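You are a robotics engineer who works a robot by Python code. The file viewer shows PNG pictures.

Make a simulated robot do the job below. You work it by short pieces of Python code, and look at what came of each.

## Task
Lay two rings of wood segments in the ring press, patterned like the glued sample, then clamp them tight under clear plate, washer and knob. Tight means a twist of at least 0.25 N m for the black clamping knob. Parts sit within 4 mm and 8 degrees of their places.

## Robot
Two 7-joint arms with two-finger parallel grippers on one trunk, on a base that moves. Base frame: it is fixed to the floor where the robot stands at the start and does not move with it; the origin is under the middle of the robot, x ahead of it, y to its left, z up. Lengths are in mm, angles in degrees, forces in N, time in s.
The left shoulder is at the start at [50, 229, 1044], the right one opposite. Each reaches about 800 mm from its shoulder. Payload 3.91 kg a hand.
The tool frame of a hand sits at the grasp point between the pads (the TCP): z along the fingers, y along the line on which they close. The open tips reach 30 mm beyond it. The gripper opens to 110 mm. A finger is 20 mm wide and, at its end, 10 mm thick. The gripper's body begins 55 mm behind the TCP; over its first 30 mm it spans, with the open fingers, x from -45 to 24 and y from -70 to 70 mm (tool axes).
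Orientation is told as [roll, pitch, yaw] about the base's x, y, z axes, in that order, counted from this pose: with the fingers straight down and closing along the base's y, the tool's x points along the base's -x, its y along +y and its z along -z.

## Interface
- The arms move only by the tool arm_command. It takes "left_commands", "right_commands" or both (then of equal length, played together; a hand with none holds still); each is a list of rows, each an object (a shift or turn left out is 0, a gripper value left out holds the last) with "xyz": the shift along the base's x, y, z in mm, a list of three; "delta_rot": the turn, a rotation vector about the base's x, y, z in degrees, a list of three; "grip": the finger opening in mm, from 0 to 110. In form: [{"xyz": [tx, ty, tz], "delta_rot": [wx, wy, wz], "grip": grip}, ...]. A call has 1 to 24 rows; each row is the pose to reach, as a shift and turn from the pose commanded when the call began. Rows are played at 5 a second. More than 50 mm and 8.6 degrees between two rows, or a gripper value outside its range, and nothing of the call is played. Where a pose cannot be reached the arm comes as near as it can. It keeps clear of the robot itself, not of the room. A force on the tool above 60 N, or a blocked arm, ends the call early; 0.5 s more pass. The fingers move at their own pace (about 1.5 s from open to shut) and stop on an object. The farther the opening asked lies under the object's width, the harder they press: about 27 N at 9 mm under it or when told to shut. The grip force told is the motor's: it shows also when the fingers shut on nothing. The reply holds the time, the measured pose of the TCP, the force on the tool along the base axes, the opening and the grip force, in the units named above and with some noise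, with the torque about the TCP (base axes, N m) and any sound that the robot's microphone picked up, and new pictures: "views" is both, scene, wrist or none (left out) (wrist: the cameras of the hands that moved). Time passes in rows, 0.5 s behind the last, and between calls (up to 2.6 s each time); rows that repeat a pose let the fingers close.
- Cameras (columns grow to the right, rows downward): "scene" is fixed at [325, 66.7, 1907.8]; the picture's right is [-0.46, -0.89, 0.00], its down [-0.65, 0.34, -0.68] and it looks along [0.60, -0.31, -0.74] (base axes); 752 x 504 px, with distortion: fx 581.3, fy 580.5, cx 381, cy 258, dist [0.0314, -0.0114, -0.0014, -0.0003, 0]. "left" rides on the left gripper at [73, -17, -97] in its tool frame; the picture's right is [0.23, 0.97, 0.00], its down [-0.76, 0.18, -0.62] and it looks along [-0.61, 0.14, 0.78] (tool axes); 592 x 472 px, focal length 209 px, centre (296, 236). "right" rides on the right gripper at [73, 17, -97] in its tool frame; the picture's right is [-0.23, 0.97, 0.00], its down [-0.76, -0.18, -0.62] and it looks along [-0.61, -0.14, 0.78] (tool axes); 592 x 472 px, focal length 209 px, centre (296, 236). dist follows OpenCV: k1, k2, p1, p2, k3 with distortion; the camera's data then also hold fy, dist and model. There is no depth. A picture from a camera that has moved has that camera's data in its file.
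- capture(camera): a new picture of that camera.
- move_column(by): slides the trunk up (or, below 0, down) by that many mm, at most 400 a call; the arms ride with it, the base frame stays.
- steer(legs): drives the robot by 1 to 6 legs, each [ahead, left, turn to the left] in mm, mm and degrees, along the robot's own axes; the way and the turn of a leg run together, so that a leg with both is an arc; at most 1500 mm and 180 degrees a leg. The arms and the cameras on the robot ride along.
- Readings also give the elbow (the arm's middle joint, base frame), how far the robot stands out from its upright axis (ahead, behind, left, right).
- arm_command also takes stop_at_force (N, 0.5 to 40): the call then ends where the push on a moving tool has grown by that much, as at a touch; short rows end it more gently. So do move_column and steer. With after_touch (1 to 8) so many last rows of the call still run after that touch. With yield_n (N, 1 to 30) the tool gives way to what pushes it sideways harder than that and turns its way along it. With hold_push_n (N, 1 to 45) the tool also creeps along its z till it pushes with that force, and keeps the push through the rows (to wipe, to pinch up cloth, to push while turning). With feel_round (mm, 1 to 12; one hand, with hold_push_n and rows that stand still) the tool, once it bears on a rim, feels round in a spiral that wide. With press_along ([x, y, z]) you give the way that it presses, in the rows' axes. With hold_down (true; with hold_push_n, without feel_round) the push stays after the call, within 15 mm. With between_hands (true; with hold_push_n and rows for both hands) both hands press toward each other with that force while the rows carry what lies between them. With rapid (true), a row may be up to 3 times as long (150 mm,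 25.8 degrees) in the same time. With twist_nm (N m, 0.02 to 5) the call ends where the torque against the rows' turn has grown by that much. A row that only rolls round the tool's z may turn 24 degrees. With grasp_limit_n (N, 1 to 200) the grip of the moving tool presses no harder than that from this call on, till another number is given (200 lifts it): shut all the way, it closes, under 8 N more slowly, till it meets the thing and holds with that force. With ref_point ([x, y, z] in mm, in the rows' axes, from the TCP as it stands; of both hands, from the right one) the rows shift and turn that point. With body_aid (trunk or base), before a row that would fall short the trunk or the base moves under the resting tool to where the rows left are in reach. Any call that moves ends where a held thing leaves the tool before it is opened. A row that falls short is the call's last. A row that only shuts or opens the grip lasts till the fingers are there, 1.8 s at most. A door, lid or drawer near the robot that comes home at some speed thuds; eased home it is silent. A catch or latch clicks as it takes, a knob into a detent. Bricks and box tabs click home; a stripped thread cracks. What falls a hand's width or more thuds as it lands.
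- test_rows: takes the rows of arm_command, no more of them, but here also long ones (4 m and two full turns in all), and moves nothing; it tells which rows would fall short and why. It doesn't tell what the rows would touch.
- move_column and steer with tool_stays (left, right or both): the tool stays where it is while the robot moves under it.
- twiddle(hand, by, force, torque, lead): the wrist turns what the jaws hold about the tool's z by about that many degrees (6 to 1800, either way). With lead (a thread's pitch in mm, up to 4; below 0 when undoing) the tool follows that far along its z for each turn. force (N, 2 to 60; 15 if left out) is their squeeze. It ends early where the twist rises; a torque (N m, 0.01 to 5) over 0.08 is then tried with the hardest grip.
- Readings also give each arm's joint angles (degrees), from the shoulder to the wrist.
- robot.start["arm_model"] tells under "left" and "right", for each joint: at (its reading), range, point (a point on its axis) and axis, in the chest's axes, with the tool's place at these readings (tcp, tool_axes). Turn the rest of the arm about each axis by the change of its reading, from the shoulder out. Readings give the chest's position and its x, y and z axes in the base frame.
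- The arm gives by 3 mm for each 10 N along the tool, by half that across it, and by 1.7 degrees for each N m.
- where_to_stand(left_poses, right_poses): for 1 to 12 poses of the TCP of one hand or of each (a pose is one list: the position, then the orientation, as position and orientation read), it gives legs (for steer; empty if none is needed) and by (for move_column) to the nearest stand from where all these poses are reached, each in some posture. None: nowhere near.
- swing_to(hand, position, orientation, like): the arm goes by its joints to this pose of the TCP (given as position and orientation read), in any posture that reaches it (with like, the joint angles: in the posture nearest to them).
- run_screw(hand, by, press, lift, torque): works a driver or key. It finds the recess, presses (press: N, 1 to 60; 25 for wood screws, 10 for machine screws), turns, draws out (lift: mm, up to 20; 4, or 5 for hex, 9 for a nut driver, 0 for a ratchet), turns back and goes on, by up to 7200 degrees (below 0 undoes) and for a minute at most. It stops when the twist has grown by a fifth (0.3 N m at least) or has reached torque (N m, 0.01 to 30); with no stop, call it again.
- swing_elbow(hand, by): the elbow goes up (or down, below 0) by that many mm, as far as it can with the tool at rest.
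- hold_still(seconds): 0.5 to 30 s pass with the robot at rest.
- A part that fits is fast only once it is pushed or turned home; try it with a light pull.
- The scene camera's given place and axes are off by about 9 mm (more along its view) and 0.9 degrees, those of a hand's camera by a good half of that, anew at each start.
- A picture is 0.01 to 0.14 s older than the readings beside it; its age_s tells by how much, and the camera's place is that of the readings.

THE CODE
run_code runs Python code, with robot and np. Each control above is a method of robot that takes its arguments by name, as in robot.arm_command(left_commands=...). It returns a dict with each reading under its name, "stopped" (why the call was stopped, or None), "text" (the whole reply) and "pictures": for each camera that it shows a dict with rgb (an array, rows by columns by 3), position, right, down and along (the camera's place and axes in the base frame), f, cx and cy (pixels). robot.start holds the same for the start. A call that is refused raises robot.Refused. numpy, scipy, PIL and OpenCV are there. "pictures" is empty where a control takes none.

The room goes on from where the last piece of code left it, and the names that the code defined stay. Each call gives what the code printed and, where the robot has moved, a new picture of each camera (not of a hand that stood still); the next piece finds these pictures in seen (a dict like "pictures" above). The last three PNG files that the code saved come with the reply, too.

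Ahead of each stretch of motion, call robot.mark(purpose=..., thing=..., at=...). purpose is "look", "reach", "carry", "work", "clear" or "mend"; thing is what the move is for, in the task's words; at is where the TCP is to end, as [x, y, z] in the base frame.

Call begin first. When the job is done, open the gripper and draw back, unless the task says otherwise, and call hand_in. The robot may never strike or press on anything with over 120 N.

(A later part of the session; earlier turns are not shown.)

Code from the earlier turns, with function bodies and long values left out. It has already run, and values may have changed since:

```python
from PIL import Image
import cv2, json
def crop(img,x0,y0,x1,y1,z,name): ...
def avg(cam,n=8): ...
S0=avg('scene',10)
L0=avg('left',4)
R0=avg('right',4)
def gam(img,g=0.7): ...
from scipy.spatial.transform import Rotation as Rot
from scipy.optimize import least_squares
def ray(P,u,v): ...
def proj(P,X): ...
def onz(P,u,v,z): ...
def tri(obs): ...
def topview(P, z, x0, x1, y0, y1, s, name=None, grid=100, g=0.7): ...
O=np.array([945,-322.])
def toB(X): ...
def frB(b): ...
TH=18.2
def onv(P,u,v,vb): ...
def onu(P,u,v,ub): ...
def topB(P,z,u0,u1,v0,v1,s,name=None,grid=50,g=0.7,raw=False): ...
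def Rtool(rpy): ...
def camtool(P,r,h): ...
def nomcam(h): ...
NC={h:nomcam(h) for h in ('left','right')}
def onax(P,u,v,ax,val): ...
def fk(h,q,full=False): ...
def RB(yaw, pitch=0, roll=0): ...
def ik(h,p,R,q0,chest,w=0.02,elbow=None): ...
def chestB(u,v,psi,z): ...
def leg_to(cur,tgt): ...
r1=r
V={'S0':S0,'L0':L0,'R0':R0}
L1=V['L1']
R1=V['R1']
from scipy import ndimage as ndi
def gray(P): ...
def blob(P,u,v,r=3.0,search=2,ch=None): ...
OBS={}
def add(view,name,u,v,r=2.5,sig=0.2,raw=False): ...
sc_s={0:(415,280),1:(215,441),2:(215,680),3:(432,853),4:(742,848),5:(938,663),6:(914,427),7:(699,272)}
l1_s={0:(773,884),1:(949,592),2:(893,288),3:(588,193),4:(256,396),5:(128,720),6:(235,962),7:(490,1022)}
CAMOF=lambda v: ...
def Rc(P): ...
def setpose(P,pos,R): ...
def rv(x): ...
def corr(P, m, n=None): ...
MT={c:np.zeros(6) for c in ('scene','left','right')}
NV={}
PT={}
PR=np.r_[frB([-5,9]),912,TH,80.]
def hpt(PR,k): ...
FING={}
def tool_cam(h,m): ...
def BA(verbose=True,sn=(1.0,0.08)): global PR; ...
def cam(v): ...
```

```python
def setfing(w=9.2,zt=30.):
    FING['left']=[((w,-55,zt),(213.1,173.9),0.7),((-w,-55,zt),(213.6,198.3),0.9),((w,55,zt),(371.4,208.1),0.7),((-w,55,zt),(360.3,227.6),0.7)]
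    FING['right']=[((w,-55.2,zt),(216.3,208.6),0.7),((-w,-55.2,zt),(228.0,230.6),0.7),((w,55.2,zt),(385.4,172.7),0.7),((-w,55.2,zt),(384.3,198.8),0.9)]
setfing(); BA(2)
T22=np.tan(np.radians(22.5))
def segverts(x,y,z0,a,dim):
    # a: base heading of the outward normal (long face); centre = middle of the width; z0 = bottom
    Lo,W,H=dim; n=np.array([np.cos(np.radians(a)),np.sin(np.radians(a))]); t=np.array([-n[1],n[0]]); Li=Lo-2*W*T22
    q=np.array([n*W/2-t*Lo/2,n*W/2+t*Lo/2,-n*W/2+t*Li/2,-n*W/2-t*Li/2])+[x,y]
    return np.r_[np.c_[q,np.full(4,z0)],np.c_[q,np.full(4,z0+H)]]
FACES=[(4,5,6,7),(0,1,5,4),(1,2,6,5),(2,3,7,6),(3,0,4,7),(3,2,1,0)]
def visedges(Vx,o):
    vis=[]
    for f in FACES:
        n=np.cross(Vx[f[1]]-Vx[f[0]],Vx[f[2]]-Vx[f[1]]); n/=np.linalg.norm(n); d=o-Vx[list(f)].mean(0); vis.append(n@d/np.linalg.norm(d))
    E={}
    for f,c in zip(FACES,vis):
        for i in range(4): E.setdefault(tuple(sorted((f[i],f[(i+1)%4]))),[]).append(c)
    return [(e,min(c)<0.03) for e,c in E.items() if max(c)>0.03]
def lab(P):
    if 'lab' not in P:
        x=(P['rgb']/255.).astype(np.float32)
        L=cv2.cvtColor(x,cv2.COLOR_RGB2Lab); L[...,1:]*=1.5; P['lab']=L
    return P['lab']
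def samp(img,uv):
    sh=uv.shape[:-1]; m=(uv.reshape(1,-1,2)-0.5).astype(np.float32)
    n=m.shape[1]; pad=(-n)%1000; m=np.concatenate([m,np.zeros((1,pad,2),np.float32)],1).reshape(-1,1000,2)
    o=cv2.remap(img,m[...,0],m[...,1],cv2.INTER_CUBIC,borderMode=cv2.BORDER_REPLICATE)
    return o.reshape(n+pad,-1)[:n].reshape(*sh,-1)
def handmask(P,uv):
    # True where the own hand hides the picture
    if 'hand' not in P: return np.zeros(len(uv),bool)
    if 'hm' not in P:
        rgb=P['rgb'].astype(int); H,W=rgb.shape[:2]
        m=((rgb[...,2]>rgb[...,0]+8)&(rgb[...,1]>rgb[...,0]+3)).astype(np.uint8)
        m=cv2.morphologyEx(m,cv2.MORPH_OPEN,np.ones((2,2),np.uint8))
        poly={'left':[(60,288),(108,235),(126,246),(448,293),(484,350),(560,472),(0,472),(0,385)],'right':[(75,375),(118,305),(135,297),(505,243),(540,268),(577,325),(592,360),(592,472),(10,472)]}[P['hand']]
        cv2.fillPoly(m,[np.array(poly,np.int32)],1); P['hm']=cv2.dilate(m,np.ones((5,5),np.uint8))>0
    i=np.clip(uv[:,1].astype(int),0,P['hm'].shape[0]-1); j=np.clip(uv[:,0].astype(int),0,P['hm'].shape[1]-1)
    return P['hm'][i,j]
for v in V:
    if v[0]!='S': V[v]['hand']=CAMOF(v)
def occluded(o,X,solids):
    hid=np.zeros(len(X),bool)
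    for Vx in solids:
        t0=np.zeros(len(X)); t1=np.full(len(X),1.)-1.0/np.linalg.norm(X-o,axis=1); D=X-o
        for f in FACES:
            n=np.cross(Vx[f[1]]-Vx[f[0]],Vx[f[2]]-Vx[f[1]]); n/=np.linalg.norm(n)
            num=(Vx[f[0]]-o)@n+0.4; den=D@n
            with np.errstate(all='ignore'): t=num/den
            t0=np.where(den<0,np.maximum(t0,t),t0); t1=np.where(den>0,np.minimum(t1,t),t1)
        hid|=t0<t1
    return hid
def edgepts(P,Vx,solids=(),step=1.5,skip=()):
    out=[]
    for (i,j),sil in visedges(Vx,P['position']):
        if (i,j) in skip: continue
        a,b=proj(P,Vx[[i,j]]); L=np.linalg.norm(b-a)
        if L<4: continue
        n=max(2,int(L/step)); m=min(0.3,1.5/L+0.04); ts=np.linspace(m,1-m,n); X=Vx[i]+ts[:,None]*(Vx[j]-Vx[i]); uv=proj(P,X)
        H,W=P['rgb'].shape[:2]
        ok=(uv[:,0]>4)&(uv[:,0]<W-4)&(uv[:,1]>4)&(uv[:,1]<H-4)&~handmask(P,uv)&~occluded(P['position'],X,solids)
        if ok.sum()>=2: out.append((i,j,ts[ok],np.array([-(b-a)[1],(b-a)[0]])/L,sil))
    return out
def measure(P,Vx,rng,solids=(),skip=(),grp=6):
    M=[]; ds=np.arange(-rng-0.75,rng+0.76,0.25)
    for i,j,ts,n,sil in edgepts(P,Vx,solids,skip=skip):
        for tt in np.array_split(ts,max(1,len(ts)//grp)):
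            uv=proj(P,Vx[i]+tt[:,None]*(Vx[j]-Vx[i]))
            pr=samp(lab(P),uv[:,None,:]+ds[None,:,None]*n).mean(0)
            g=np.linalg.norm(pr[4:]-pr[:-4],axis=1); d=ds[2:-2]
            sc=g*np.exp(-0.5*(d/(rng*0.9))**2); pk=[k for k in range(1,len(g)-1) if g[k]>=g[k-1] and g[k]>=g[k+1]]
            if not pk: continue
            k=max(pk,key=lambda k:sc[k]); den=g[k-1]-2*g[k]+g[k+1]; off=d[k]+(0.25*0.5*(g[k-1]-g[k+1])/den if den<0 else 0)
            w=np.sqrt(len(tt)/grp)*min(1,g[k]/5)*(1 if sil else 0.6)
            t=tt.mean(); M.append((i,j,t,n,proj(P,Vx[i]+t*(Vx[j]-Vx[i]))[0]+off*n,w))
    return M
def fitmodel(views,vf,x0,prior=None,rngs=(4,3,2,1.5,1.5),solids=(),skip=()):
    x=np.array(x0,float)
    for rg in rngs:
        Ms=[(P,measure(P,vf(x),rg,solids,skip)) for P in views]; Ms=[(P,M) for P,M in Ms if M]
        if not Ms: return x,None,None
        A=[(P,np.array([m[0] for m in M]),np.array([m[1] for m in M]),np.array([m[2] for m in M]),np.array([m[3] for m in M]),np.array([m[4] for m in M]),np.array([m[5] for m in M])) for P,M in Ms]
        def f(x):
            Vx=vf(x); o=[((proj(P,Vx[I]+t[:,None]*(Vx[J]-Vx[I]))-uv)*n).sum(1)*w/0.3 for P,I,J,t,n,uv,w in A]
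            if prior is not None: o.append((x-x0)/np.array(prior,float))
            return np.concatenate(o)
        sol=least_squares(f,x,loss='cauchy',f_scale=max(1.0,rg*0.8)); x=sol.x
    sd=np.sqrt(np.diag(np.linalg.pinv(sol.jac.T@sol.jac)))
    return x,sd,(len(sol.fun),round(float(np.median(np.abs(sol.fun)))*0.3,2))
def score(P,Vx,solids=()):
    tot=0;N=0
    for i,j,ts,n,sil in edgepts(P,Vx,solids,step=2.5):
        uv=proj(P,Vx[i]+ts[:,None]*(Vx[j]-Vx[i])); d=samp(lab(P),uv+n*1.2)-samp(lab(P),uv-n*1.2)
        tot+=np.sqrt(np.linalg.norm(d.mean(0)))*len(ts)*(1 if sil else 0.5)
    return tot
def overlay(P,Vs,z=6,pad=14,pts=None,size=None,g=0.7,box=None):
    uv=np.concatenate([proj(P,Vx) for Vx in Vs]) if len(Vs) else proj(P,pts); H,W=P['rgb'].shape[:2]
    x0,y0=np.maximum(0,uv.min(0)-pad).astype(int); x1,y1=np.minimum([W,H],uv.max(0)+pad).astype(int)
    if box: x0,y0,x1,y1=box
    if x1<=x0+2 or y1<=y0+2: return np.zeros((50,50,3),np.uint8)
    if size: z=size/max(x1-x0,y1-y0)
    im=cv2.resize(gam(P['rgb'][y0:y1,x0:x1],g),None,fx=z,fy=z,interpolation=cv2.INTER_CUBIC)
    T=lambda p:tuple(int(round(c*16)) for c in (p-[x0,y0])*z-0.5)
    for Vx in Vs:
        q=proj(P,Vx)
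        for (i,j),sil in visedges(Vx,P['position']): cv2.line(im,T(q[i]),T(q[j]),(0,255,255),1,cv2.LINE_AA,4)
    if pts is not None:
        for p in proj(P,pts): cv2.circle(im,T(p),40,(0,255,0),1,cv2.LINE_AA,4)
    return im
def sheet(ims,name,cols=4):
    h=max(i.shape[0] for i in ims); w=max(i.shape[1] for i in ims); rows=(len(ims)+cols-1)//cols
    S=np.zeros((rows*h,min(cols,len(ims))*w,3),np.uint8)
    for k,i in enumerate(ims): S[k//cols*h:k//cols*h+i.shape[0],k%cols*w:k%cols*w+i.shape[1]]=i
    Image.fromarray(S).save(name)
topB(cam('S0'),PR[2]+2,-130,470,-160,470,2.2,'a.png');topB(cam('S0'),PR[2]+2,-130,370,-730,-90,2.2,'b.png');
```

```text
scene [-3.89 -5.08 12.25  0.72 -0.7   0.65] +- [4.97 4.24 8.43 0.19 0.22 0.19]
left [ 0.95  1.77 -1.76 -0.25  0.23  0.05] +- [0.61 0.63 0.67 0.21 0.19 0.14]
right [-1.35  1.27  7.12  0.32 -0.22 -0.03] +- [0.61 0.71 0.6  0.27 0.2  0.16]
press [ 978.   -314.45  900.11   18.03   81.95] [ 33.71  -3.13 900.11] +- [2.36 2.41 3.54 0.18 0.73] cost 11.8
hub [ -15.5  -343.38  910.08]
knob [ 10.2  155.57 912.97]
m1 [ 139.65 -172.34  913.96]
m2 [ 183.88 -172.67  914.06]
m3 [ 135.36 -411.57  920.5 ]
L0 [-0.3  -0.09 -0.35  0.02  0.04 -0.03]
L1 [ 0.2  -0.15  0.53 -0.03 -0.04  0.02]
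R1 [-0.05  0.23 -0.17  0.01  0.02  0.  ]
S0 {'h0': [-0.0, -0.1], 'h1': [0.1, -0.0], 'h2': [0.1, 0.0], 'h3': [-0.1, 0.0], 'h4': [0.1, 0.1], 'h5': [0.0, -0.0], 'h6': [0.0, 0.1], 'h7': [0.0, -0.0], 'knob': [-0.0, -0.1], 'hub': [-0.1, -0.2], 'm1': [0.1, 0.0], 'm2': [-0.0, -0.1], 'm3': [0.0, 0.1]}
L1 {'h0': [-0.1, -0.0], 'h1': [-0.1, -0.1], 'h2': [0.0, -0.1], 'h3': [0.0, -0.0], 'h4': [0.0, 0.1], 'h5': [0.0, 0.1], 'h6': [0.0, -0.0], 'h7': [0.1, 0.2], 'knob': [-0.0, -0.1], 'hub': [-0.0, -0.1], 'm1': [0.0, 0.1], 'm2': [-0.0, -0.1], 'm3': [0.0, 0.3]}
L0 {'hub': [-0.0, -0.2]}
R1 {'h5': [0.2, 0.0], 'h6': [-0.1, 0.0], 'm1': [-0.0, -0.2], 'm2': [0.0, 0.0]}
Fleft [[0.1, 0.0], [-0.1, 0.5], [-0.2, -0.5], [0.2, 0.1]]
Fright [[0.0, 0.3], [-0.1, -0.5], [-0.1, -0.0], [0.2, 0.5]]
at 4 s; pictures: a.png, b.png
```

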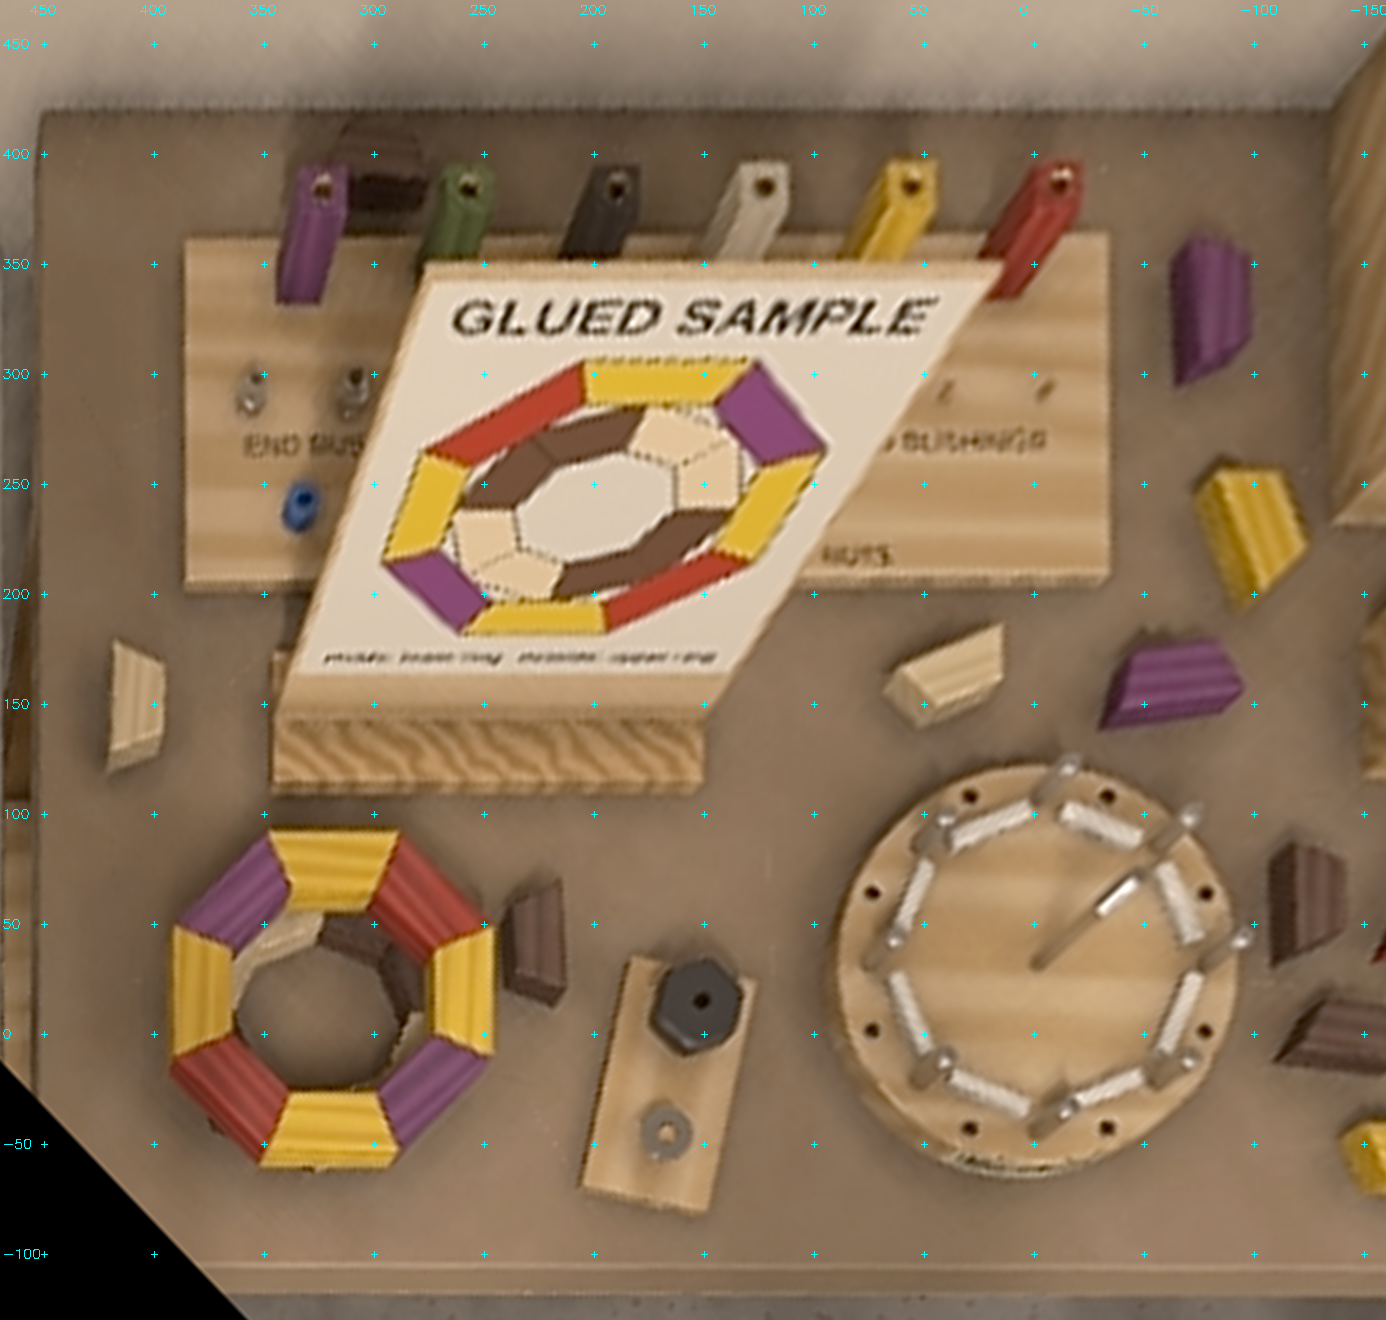

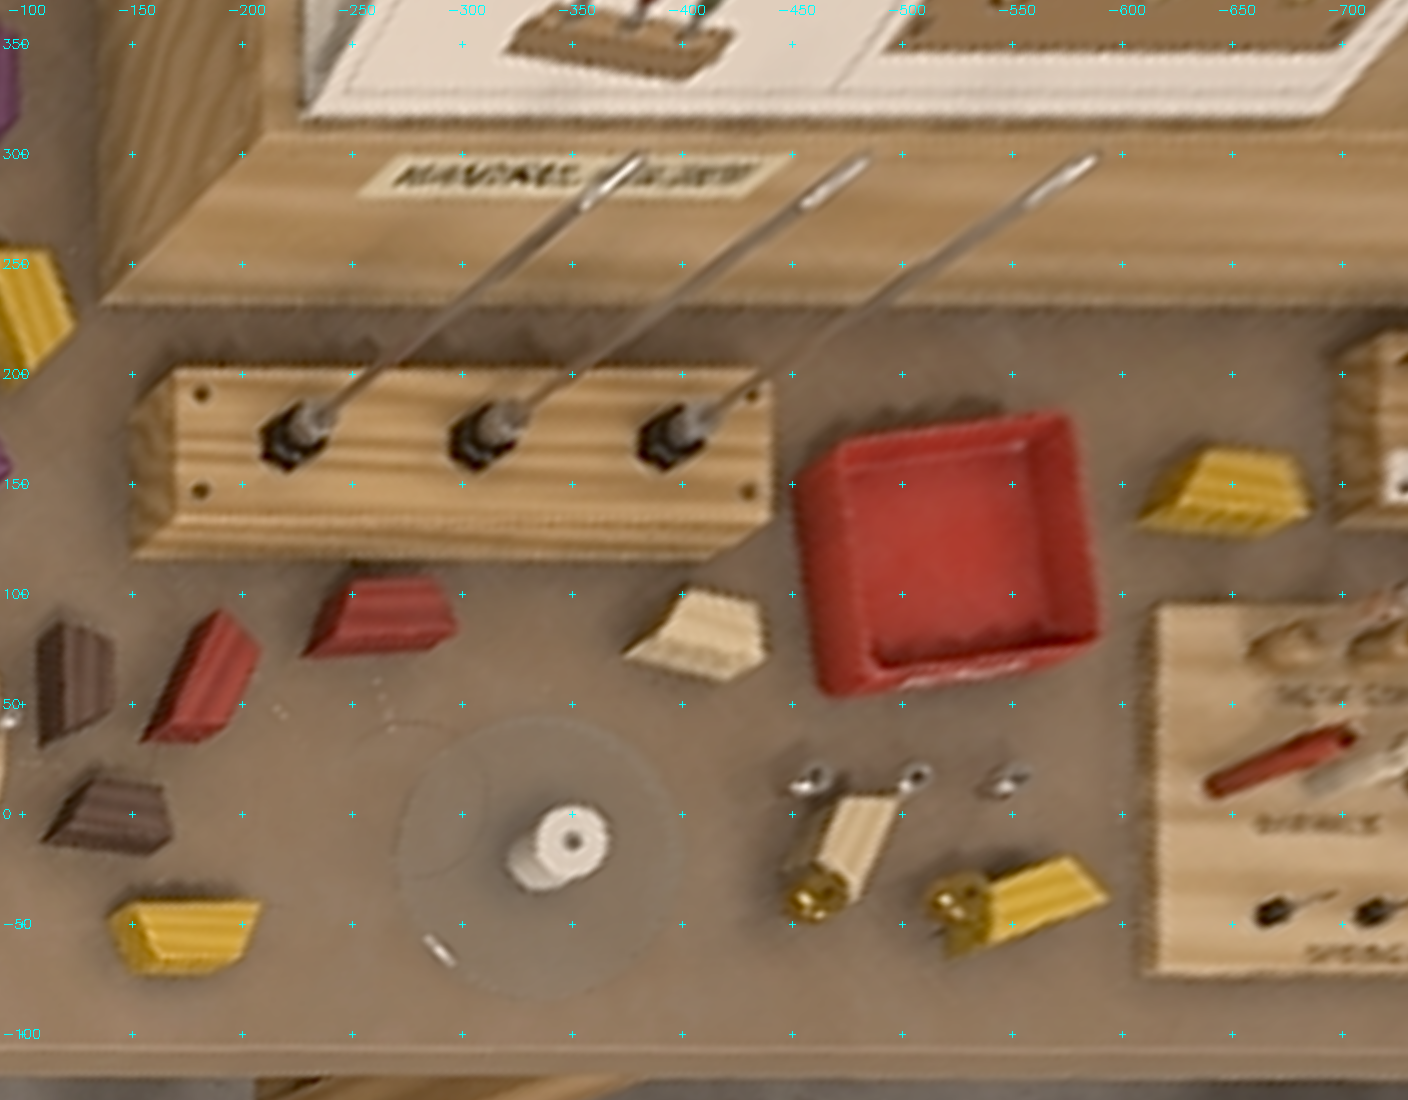

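```python
ZT=882.
DIM={'lo':np.array([51.,22,20]),'up':np.array([56.,22,20])}
init={'light1':(150,407,88),'dark1':(42,227,-87),'dark4':(405,299,180),'light2':(167,33,25),'purple1':(163,-68,186),'yellow1':(235,-103,109),'purple2':(335,-87,93),'dark2':(65,-131,92),'dark3':(5,-146,177),'red1':(68,-191,65),'red2':(95,-270,181),'yellow2':(-52,-180,0),'light3':(88,-415,168),'light4':(-12,-482,-113),'yellow3':(-37,-563,195),'yellow4':(153,-655,177)}
kind=lambda n:'lo' if n[:4] in('ligh','dark') else 'up'
SEG={n:np.r_[frB(b[:2]),ZT,TH+b[2]] for n,b in init.items()}
ims=[]
for n,vs in [('yellow2',['S0','L1','R1']),('red1',['S0','L1','R1']),('dark3',['S0','L1','R1']),('dark2',['S0','L1','R1']),('light2',['S0','L1']),('dark1',['S0','L1'])]:
    Ps=[cam(v) for v in vs]
    x,sd,q=fitmodel(Ps,lambda x:segverts(*x[:4],x[4:]),np.r_[SEG[n],DIM[kind(n)]],prior=[10,10,10,10,5,5,5],rngs=(2.5,2,1.5,1.2,1))
    print(n,toB(x[:3]),round(x[3]-TH,1),x[4:],sd,q)
    ims+=[overlay(P,[segverts(*x[:4],x[4:])],size=300,pad=6) for P in Ps]
sheet(ims,'a.png',4)
```

```text
yellow2 [ -52.1 -180.6  882.7] 0.5 [58.6 25.8 17.6] [0.4 0.3 0.7 0.8 0.5 0.5 0.7] (40, 0.07)
red1 [  63.4 -190.3  883.2] 65.4 [58.4 25.4 17.7] [0.4 0.2 0.6 0.8 0.7 0.5 0.7] (36, 0.09)
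dark3 [   3.8 -147.   883.3] 173.2 [50.6 24.2 17.4] [0.4 0.3 0.6 1.1 0.5 0.6 0.6] (39, 0.1)
dark2 [  64.1 -130.8  883.4] 91.3 [50.4 23.6 18. ] [0.4 0.2 0.5 0.8 0.7 0.4 0.7] (39, 0.08)
light2 [166.1  33.6 885. ] 22.9 [49.7 23.7 17.5] [0.8 0.4 1.2 1.9 1.1 0.8 1.3] (27, 0.08)
dark1 [ 45.4 225.  883.7] -87.3 [49.9 23.  18.5] [0.3 0.3 0.5 0.8 0.6 0.5 0.6] (31, 0.06)
at 4 s; pictures: a.png
```

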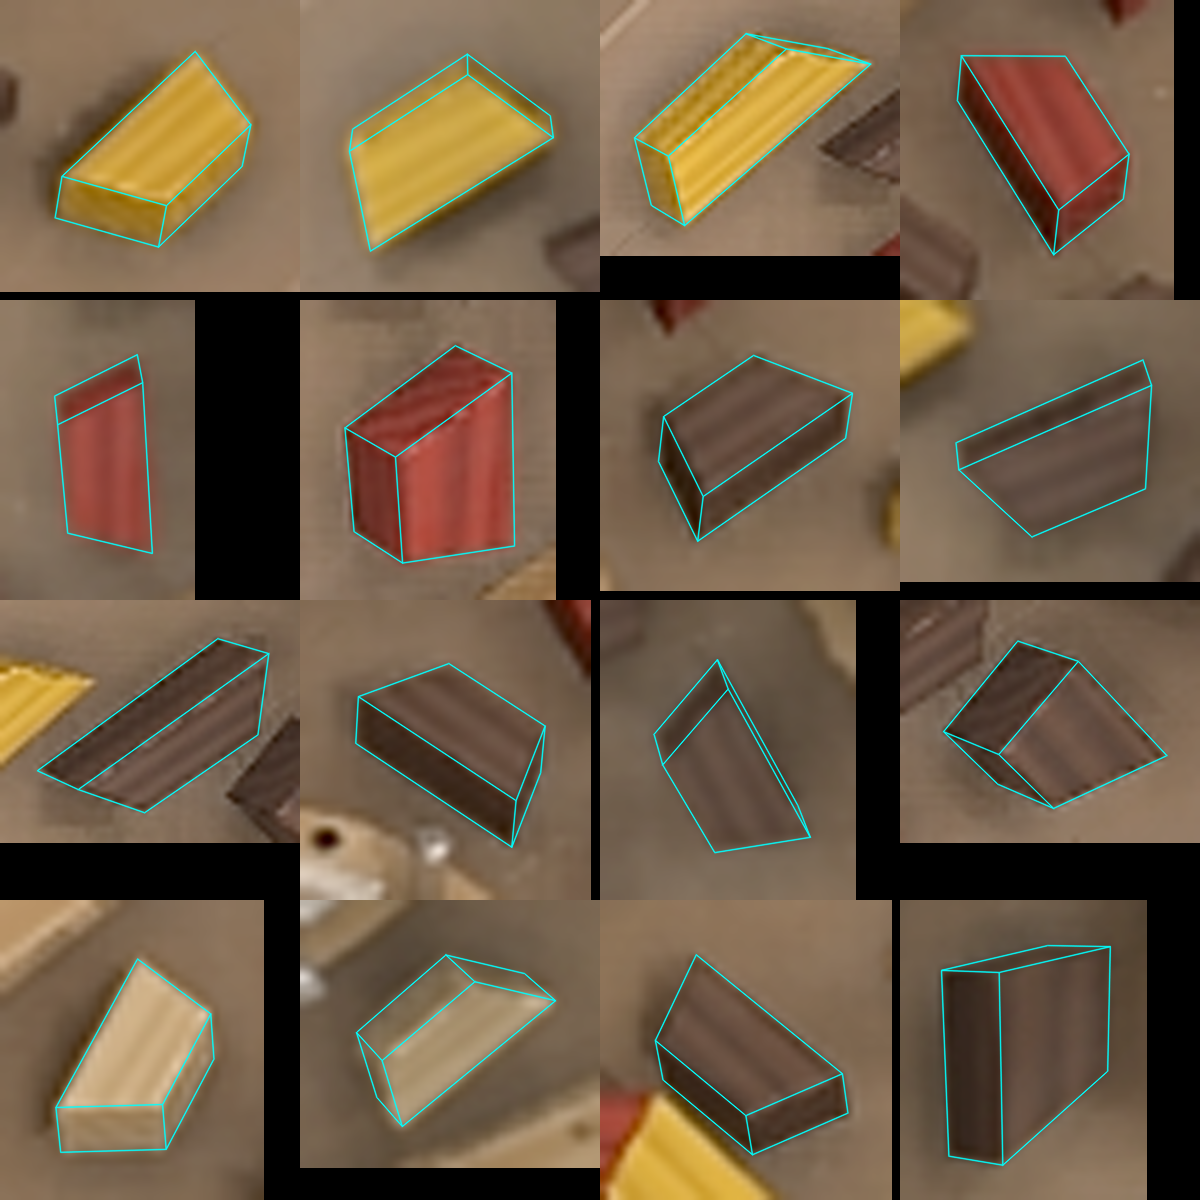

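```python
ZT=883.4
DIM={'lo':np.array([50.2,24,18]),'up':np.array([58.4,25.8,18])}
ims=[]
for n in SEG:
    vs=['S0']+(['L1'] if n in('yellow2','red1','dark3','dark2','light2','dark1','red2','light3','light4') else [])+(['R1'] if n in('yellow2','red1','dark3','dark2') else [])
    Ps=[cam(v) for v in vs]
    vf=lambda x:segverts(x[0],x[1],ZT,x[2],DIM[kind(n)])
    x,sd,q=fitmodel(Ps,vf,SEG[n][[0,1,3]],prior=[5,5,8],rngs=(2,1.5,1.2,1))
    SEG[n]=np.r_[x[:2],ZT,x[2]]; print(n,toB(x[:2]),round(x[2]-TH,1),sd,q)
    ims.append(overlay(Ps[0],[vf(x)],size=300,pad=8))
sheet(ims,'a.png',4)
S=cam('S0')
print('wall line',toB(onz(S,122,350,ZT)),toB(onz(S,328,211,ZT)),'edge',toB(onz(S,324,502,ZT)))
for nm,b,t in [('cardL',(242.5,398),(212,319)),('cardR',(319,340),(304,256))]:
    B=toB(onz(S,*b,ZT+20)); print(nm,B,onv(S,*t,B[1]))
Lc=cam('L1')
for nm,a,b in [('green top',(150+415/7,240+458/7),(440+573/5,1077/5)),('black top',(150+595/7,240+338/7),(440+403/5,1132/5)),('white top',(150+758/7,240+224/7),(440+245/5,1187/5)),('rod top',(350+581/10,270+332/10),(335+683/10,85+788/10)),('pin u+',(350+315/10,270+288/10),(335+674/10,85+1005/10)),('pin u-',(350+848/10,270+695/10),(335+455/10,85+318/10)),('washer',(180+788/4,230+677/4),(440+212/5,243/5))]:
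    X,e=tri([(S,*a),(Lc,*b)]); print(nm,toB(X),e)
print('purple top',toB(onz(S,150+235/7,240+581/7,950)))
topB(Lc,ZT+18,-130,470,-200,400,2,'b.png');
```

```text
light1 [153.2 407. ] 85.8 [0.6 0.4 1.8] (13, 0.16)
dark1 [ 45.6 225.6] -87.2 [0.3 0.3 1. ] (26, 0.17)
dark4 [403.7 297.9] 169.4 [0.9 1.1 5.7] (12, 0.08)
light2 [167.5  32.6] 25.6 [0.5 0.4 1.9] (23, 0.12)
purple1 [165.4 -66.6] 188.3 [0.5 0.5 1.8] (14, 0.09)
yellow1 [ 234.  -105.9] 111.6 [0.6 0.5 2.2] (12, 0.09)
purple2 [336.3 -86.5] 93.3 [0.7 0.5 1.8] (14, 0.06)
dark2 [  64.1 -130.9] 91.5 [0.3 0.2 0.8] (35, 0.1)
dark3 [   3.5 -147. ] 173.4 [0.2 0.3 1.1] (35, 0.13)
red1 [  63.2 -190.2] 65.8 [0.3 0.2 0.9] (32, 0.09)
red2 [  95.2 -269.4] 183.5 [0.5 0.6 1.5] (20, 0.08)
yellow2 [ -52.8 -180.4] 0.0 [0.2 0.3 1.1] (36, 0.14)
light3 [  87.7 -415.4] 166.9 [0.6 0.7 2.5] (20, 0.09)
light4 [ -13. -475.] -95.2 [0.9 1.1 4.1] (21, 0.24)
yellow3 [ -36.6 -563.5] 200.5 [0.9 1.2 3.1] (10, 0.15)
yellow4 [ 152.  -655.9] 174.9 [0.8 1.  2.7] (12, 0.08)
wall line [433.1 446.5 883.4] [ 440.3 -143.   883.4] edge [-108.4  364.   883.4]
cardL [145.1 344.7 903.4] [ 149.6  344.7 1150. ]
cardR [139.6 153.1 903.4] [ 143.8  153.1 1155.7]
green top [351.1 269.3 944.3] [array([-0.2, -0.6]), array([-0.1, -0.6])]
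black top [348.5 204.6 945.2] [array([-0. , -0.1]), array([-0. , -0.1])]
white top [350.3 140.5 944. ] [array([0. , 0.1]), array([0. , 0.1])]
rod top [ 32.6  -2.9 976.4] [array([-0. , -0.1]), array([-0. , -0.1])]
pin u+ [109.5  -3.3 925.1] [array([-0., -0.]), array([-0., -0.])]
pin u- [-42.5  -2.9 922.4] [array([0.1, 0.1]), array([0. , 0.1])]
washer [-44.5 167.7 902.1] [array([0.2, 0.2]), array([0.1, 0.3])]
purple top [344.3 334.1 950. ]
at 4 s; pictures: a.png, b.png
```

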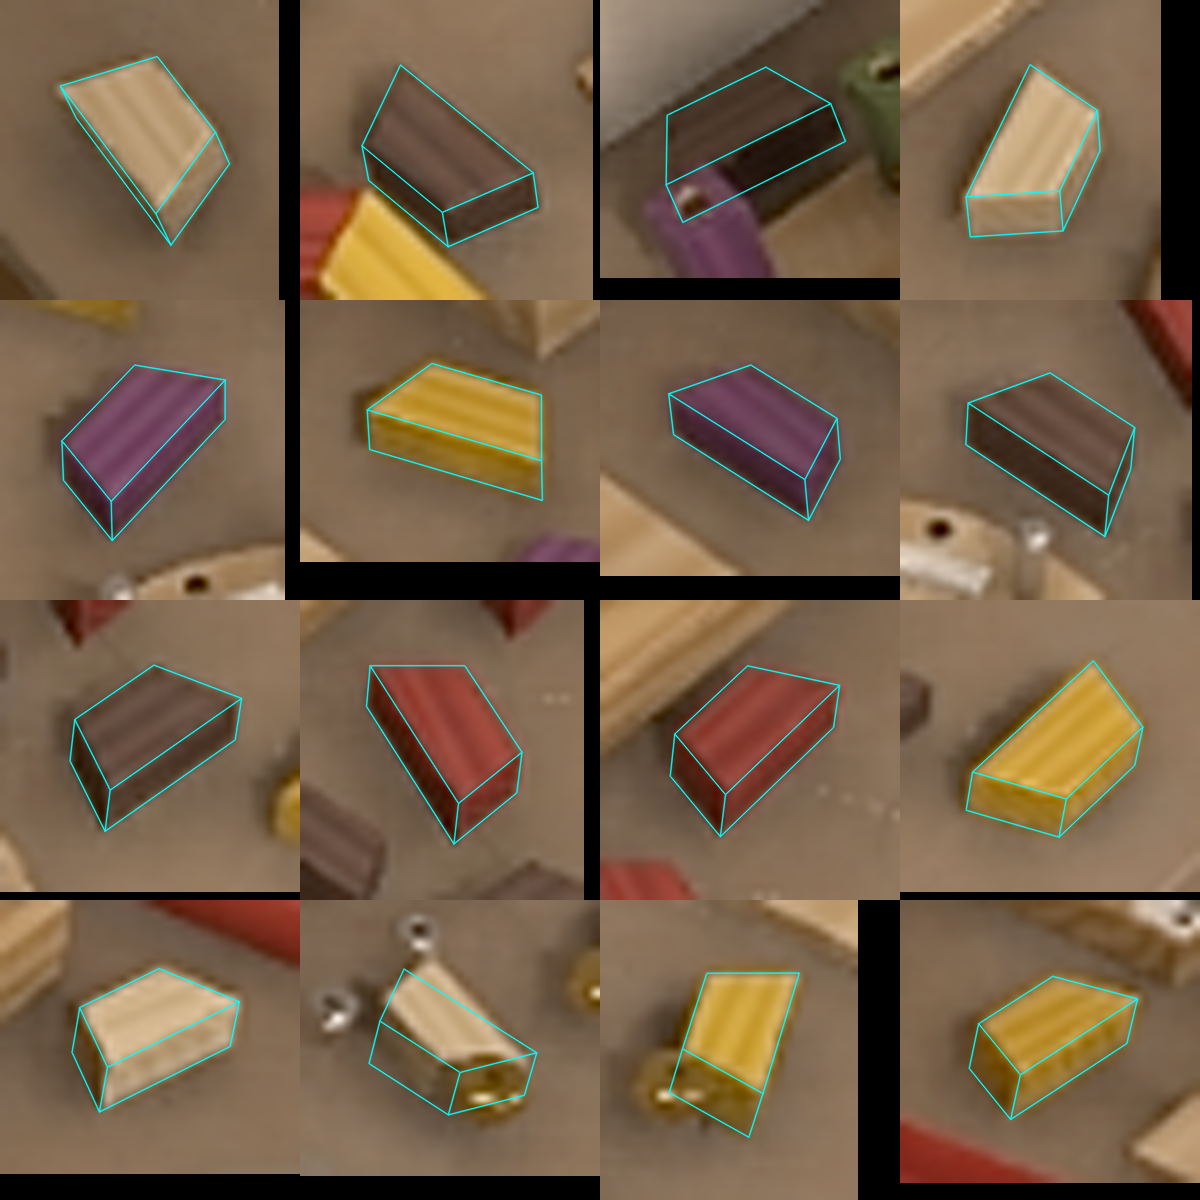

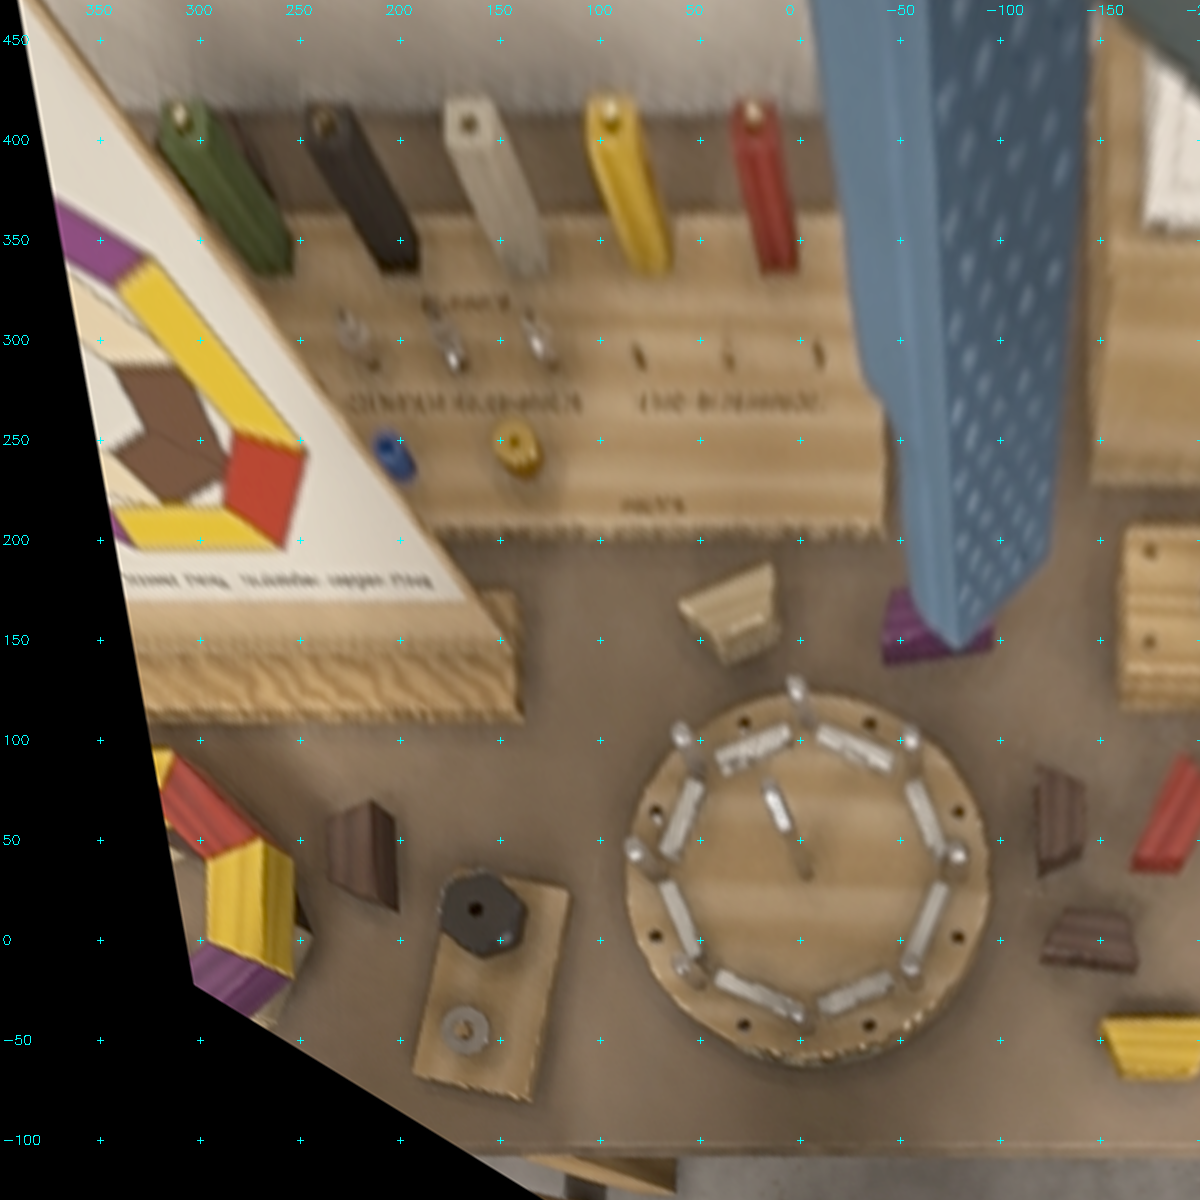

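```python
APO={k:DIM[k][0]/2/T22 for k in DIM}
def ringseg(c,ang,k,z0,apo=None):
    a=np.radians(ang); r=(apo or APO[k])-DIM[k][1]/2
    return segverts(c[0]+r*np.cos(a),c[1]+r*np.sin(a),z0,ang,DIM[k])
c0=frB([12,322]); res=[]
for j in range(8):
    oth=[ringseg(c0,TH+45*i,'up',ZT+18) for i in range(8) if i!=j]
    a=np.radians(TH+45*j); r=APO['up']-13
    x,sd,q=fitmodel([cam('S0')],lambda x:segverts(x[0],x[1],ZT+18,x[2],DIM['up']),np.r_[c0+r*np.array([np.cos(a),np.sin(a)]),TH+45*j],prior=[5,5,2],rngs=(2,1.5,1),solids=oth)
    res.append(x); 
res=np.array(res); SMP=np.r_[res[:,:2].mean(0),np.mean(res[:,2]-45*np.arange(8))]; print('sample',toB(SMP[:2]),SMP[2]-TH,np.linalg.norm(res[:,:2]-SMP[:2],axis=1))
# ---- obstacles in bench coordinates
def sd_box(X,lo,hi):
    q=np.abs(X-(np.array(lo)+hi)/2)-(np.array(hi)-lo)/2
    return np.linalg.norm(np.maximum(q,0),axis=1)+np.minimum(q.max(1),0)
def sd_cyl(X,c,r,zt):
    q=np.c_[np.hypot(X[:,0]-c[0],X[:,1]-c[1])-r,X[:,2]-zt]
    return np.linalg.norm(np.maximum(q,0),axis=1)+np.minimum(q.max(1),0)
def sd_seg(X,Vx):
    d=[]
    for f in FACES:
        n=np.cross(Vx[f[1]]-Vx[f[0]],Vx[f[2]]-Vx[f[1]]); n/=np.linalg.norm(n); d.append((X-Vx[f[0]])@n)
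    d=np.array(d).T; return np.linalg.norm(np.maximum(d,0),axis=1)+np.minimum(d.max(1),0)
def toBs(X):
    c,s_=np.cos(np.radians(TH)),np.sin(np.radians(TH)); q=X[:,:2]-O
    return np.c_[c*q[:,0]+s_*q[:,1],-s_*q[:,0]+c*q[:,1],X[:,2]]
BOX={'card':((137,148,800),(153,348,1158)),'cardfoot':((110,138,800),(180,347,903)),'wall':((435,-3000,0),(900,3000,3000)),'box':((238,-1500,800),(440,-143,992)),'poster':((245,-1500,990),(440,-160,1330)),
 'mbase':((122,-432,800),(202,-156,914)),'board':((208,-42,800),(372,386,893)),'tray':((55,-580,800),(180,-460,906)),'penboard':((-72,-1100,800),(100,-625,893)),'penparts':((-50,-1100,800),(90,-650,950)),'jig':((135,-1000,800),(215,-700,955)),'kboard':((-78,128,800),(35,205,893)),'bush':((235,100,800),(305,365,915))}
CYL={'m1':((161,-211),5,1090),'m2':((161,-297),5,1090),'m3':((161,-383),5,1090),'knob':((10,156),22,914),'washer':((-44.5,167.7),13,903),'hub':((-15.5,-343.4),17,911)}
for i,v in enumerate([334,269.3,204.6,140.5,76,12]): CYL['blank%d'%i]=((349,v),13,946)
def dists(X,skip=()):
    B=toBs(X); D={'bench':(B[:,2]-ZT).min()}
    for n,(lo,hi) in BOX.items(): D[n]=sd_box(B,lo,hi).min()
    for n,(c,r,zt) in CYL.items(): D[n]=sd_cyl(B,c,r,zt).min()
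    D['press']=sd_cyl(X,PR[:2],91,PR[2]).min(); D['rod']=sd_cyl(X,PR[:2],4,PR[2]+78).min()
    D['pins']=min(sd_cyl(X,PR[:2]+76*np.array([np.cos(a),np.sin(a)]),4,PR[2]+25).min() for a in np.radians(PR[3]+45*np.arange(8)))
    lowp=X[X[:,2]<ZT+90]
    if len(lowp):
        D['sample']=min(sd_seg(lowp,ringseg(SMP,SMP[2]+45*j+o,k,z)).min() for j in range(8) for o,k,z in((0,'up',ZT+18),(22.5,'lo',ZT)))
        for n,x in SEG.items(): D[n]=sd_seg(lowp,segverts(*x,DIM[kind(n)])).min()
    return {n:d for n,d in D.items() if n not in skip}
def boxpts(lo,hi,st):
    ax=[np.linspace(a,b,max(2,int(np.ceil((b-a)/st))+1)) for a,b in zip(lo,hi)]
    G=np.stack(np.meshgrid(*ax,indexing='ij'),-1).reshape(-1,3)
    return G[((np.abs(G-lo)<1e-6)|(np.abs(G-hi)<1e-6)).any(1)]
def handpts(h,g):
    P=[]; sg=-1 if h=='left' else 1
    for m in(1,-1):
        for lo,hi,st in[((-10,g/2,8),(10,g/2+10,30),4),((-10,g/2,-36),(10,g/2+15,8),6),((-12,g/2,-60),(12,g/2+19,-36),8)]: P.append(boxpts(lo,hi,st)*[1,m,1])
    P.append(boxpts((-45,-56,-105),(24,56,-52),7)); P.append(boxpts((62,17*sg-18,-125),(98,17*sg+18,-86),8))
    a=np.radians(np.arange(0,360,12))
    for z,r in[(-110,45),(-125,45),(-140,45),(-155,55),(-170,62),(-190,62),(-210,62),(-230,45)]: P.append(np.c_[r*np.cos(a),r*np.sin(a),np.full(len(a),z)])
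    return np.concatenate(P)
def clearance(h,poses,held=None,skip=(),top=5):
    best={}
    for i,(p,R,g) in enumerate(poses):
        X=handpts(h,g)
        if held is not None: X=np.r_[X,held]
        for n,d in dists(X@R.T+p,skip).items():
            if n not in best or d<best[n][0]: best[n]=(round(float(d),1),i)
    return sorted(best.items(),key=lambda t:t[1][0])[:top]
# ---- paths
from scipy.spatial.transform import Slerp
def ang(Ra,Rb): return np.degrees(Rot.from_matrix(Rb@Ra.T).magnitude())
def path(wps,vmax=46,wmax=8.2,rad=35,acc=16,vend=7,v0=10,n=None):
    # wps: list of (pos, (yaw,pitch,roll), grip); corners are rounded, speed eases in and out
    Q=np.array([np.r_[w[0],w[1],w[2]] for w in wps],float); pts=[Q[0]]
    cost=lambda d:np.maximum(np.linalg.norm(d[...,:3],axis=-1),np.linalg.norm(d[...,3:6],axis=-1)*vmax/wmax)
    for i in range(1,len(Q)-1):
        la,lb=np.linalg.norm(Q[i,:3]-Q[i-1,:3]),np.linalg.norm(Q[i+1,:3]-Q[i,:3]); rd=wps[i][3] if len(wps[i])>3 else rad
        a=Q[i]+(Q[i-1]-Q[i])*min(0.5,rd/max(la,1e-6)); b=Q[i]+(Q[i+1]-Q[i])*min(0.5,rd/max(lb,1e-6))
        pts+=[(1-t)**2*a+2*t*(1-t)*Q[i]+t*t*b for t in np.linspace(0,1,12)]
    pts=np.array(pts+[Q[-1]]); sN=np.r_[0,np.cumsum(cost(np.diff(pts,axis=0))+1e-6)]; Ltot=sN[-1]
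    for N in range(n or 1,80):
        k=np.arange(N); v=np.minimum(vmax,np.minimum(v0+acc*k,vend+acc*0.7*(N-1-k)))
        if v.sum()>=Ltot: break
    ss=np.cumsum(v)*Ltot/v.sum(); out=np.array([np.interp(ss,sN,pts[:,j]) for j in range(7)]).T
    return [(o[:3],RB(*o[3:6]),float(o[6])) for o in out],out[-1]
CMD={}; LOG=[]
def rows_of(h,poses):
    p0,R0=CMD[h]['p'],RB(*CMD[h]['e'])
    return [dict(xyz=[float(c) for c in p-p0],delta_rot=[float(c) for c in Rot.from_matrix(R@R0.T).as_rotvec(degrees=True)],grip=float(np.clip(g,0,110))) for p,R,g in poses]
def here(h): return (CMD[h]['p'].copy(),CMD[h]['e'].copy(),CMD[h]['g'])
def show(r,h):
    print('t',r['t'],'stop',r['stopped'],'B',toB(r[h+'_position']),'d',np.array(r[h+'_position'])-CMD[h]['p'],'rpy',np.array(r[h+'_orientation'])-[0,0,TH],'F',r[h+'_ft_force'],'open',r[h+'_opening'],'gf',r[h+'_gripper_force'],'q',r[h+'_joint angles'],'elbow',toB(r[h+'_elbow']),'chest z',r['chest position'][2])
    known=('t:','left_','right_','trunk','robot x','stands','chest')
    for l in r['text'].split('\n'):
        if not l.startswith(known): print('   >>',l)
def play(h,poses,last,**kw):
    global RL
    r=robot.arm_command(**{h+'_commands':rows_of(h,poses)},**kw); RL=r
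    CMD[h]=dict(p=np.array(last[:3]),e=np.array(last[3:6]),g=float(last[6])); LOG.append((h,dict(CMD[h]),{k:v for k,v in r.items() if k!='pictures'})); show(r,h)
    return r
def mark(purpose,thing,at): robot.mark(purpose=purpose,thing=thing,at=[round(float(c),1) for c in at])
def snap(h,n=3):
    P=avg(h,n); P['hand']=h; P['cmd']=dict(CMD[h]); P['read']={k:v for k,v in RL.items() if k!='pictures'}
    nm=h[0].upper()+str(sum(k[0]==h[0].upper() for k in V)); V[nm]=P; print('view',nm); return nm
```

```text
sample [ 11.5 322.7] -0.0669116565758543 [58.2 58.2 58.3 58.2 58.3 58.6 58.3 57.7]
at 4 s; pictures: none, as the robot has not moved
```

```python
mark('reach','wood segments',r1['left_position'])
RL=robot.move_column(by=215,tool_stays='both'); print(RL['text'])
```

```text
t: 7.3
left_position: [875.1, -485.7, 1244.0]
left_orientation: [0.1, 0.0, -26.6]
left_ft_force: [0.4, -0.8, 0.3]
left_torque: [0.01, 0.02, 0.02]
left_opening: 110.0
left_gripper_force: 0.0
left_joint angles: [135.6, 12.0, -115.6, 90.0, 135.2, -80.2, 63.6]
left_elbow: [863.4, -187.4, 1470.8]
right_position: [715.1, -721.1, 1175.6]
right_orientation: [0.0, -0.1, -26.8]
right_ft_force: [0.0, 0.0, 0.0]
right_torque: [0.03, 0.03, -0.03]
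right_opening: 110.4
right_gripper_force: 0.0
right_joint angles: [131.4, 61.2, -117.6, 118.1, -68.9, 89.8, -127.9]
right_elbow: [435.3, -831.8, 1361.7]
trunk travel left (down, up): [-479.0, 24.0]
robot x, y, heading: [494.6, -312.0, -27.0]
stands out: [462.0, 295.0, 341.0, 561.0]
chest position: [495.3, -312.6, 1255.7]
chest axes: [[0.8928, -0.4504, 0.0], [0.4504, 0.8928, 0.0], [0.0, 0.0, 1.0]]
at 7 s; pictures: scene
```

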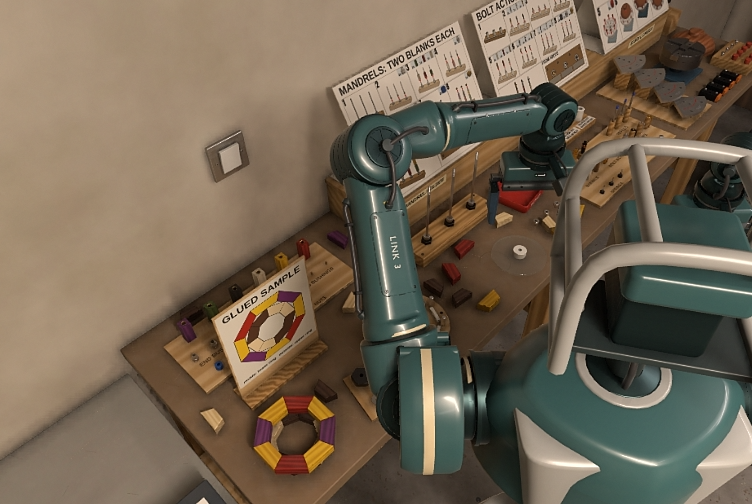

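```python
CMD['left']=dict(p=np.array([875.,-486,1244.2]),e=np.array([-26.7-TH,0,0]),g=110.)
CMD['right']=dict(p=np.array([714.8,-721,1176.2]),e=np.array([-26.8-TH,0,0]),g=110.)
ps,last=path([here('left'),(frB([75,-15,1025]),(-57,0,0),46)])
print(len(ps),clearance('left',ps))
mark('reach','light wood segment',np.r_[SEG['light2'][:2],ZT+38])
play('left',ps,last)
v=snap('left')
crop(gam(V[v]['rgb']),200,70,440,300,5,'a.png')
```

```text
11 [('rod', (25.0, 10)), ('pins', (69.9, 10)), ('press', (94.9, 10)), ('bench', (111.6, 10)), ('card', (115.8, 10))]
t 10.2 stop None B [  75.4  -14.  1026.9] d [0.1 1.  1.9] rpy [ -0.3   0.  -57. ] F [-0.3, 0.2, 0.6] open 46.4 gf 0.1 q [109.0, 45.0, -123.9, 100.4, 100.6, -68.1, 37.4] elbow [  79.8  266.6 1325.9] chest z 1259.6
   >> left joints allow a turn about the tool's z of: [210.0, -140.0]
view L2
at 10 s; pictures: scene, left, a.png
```

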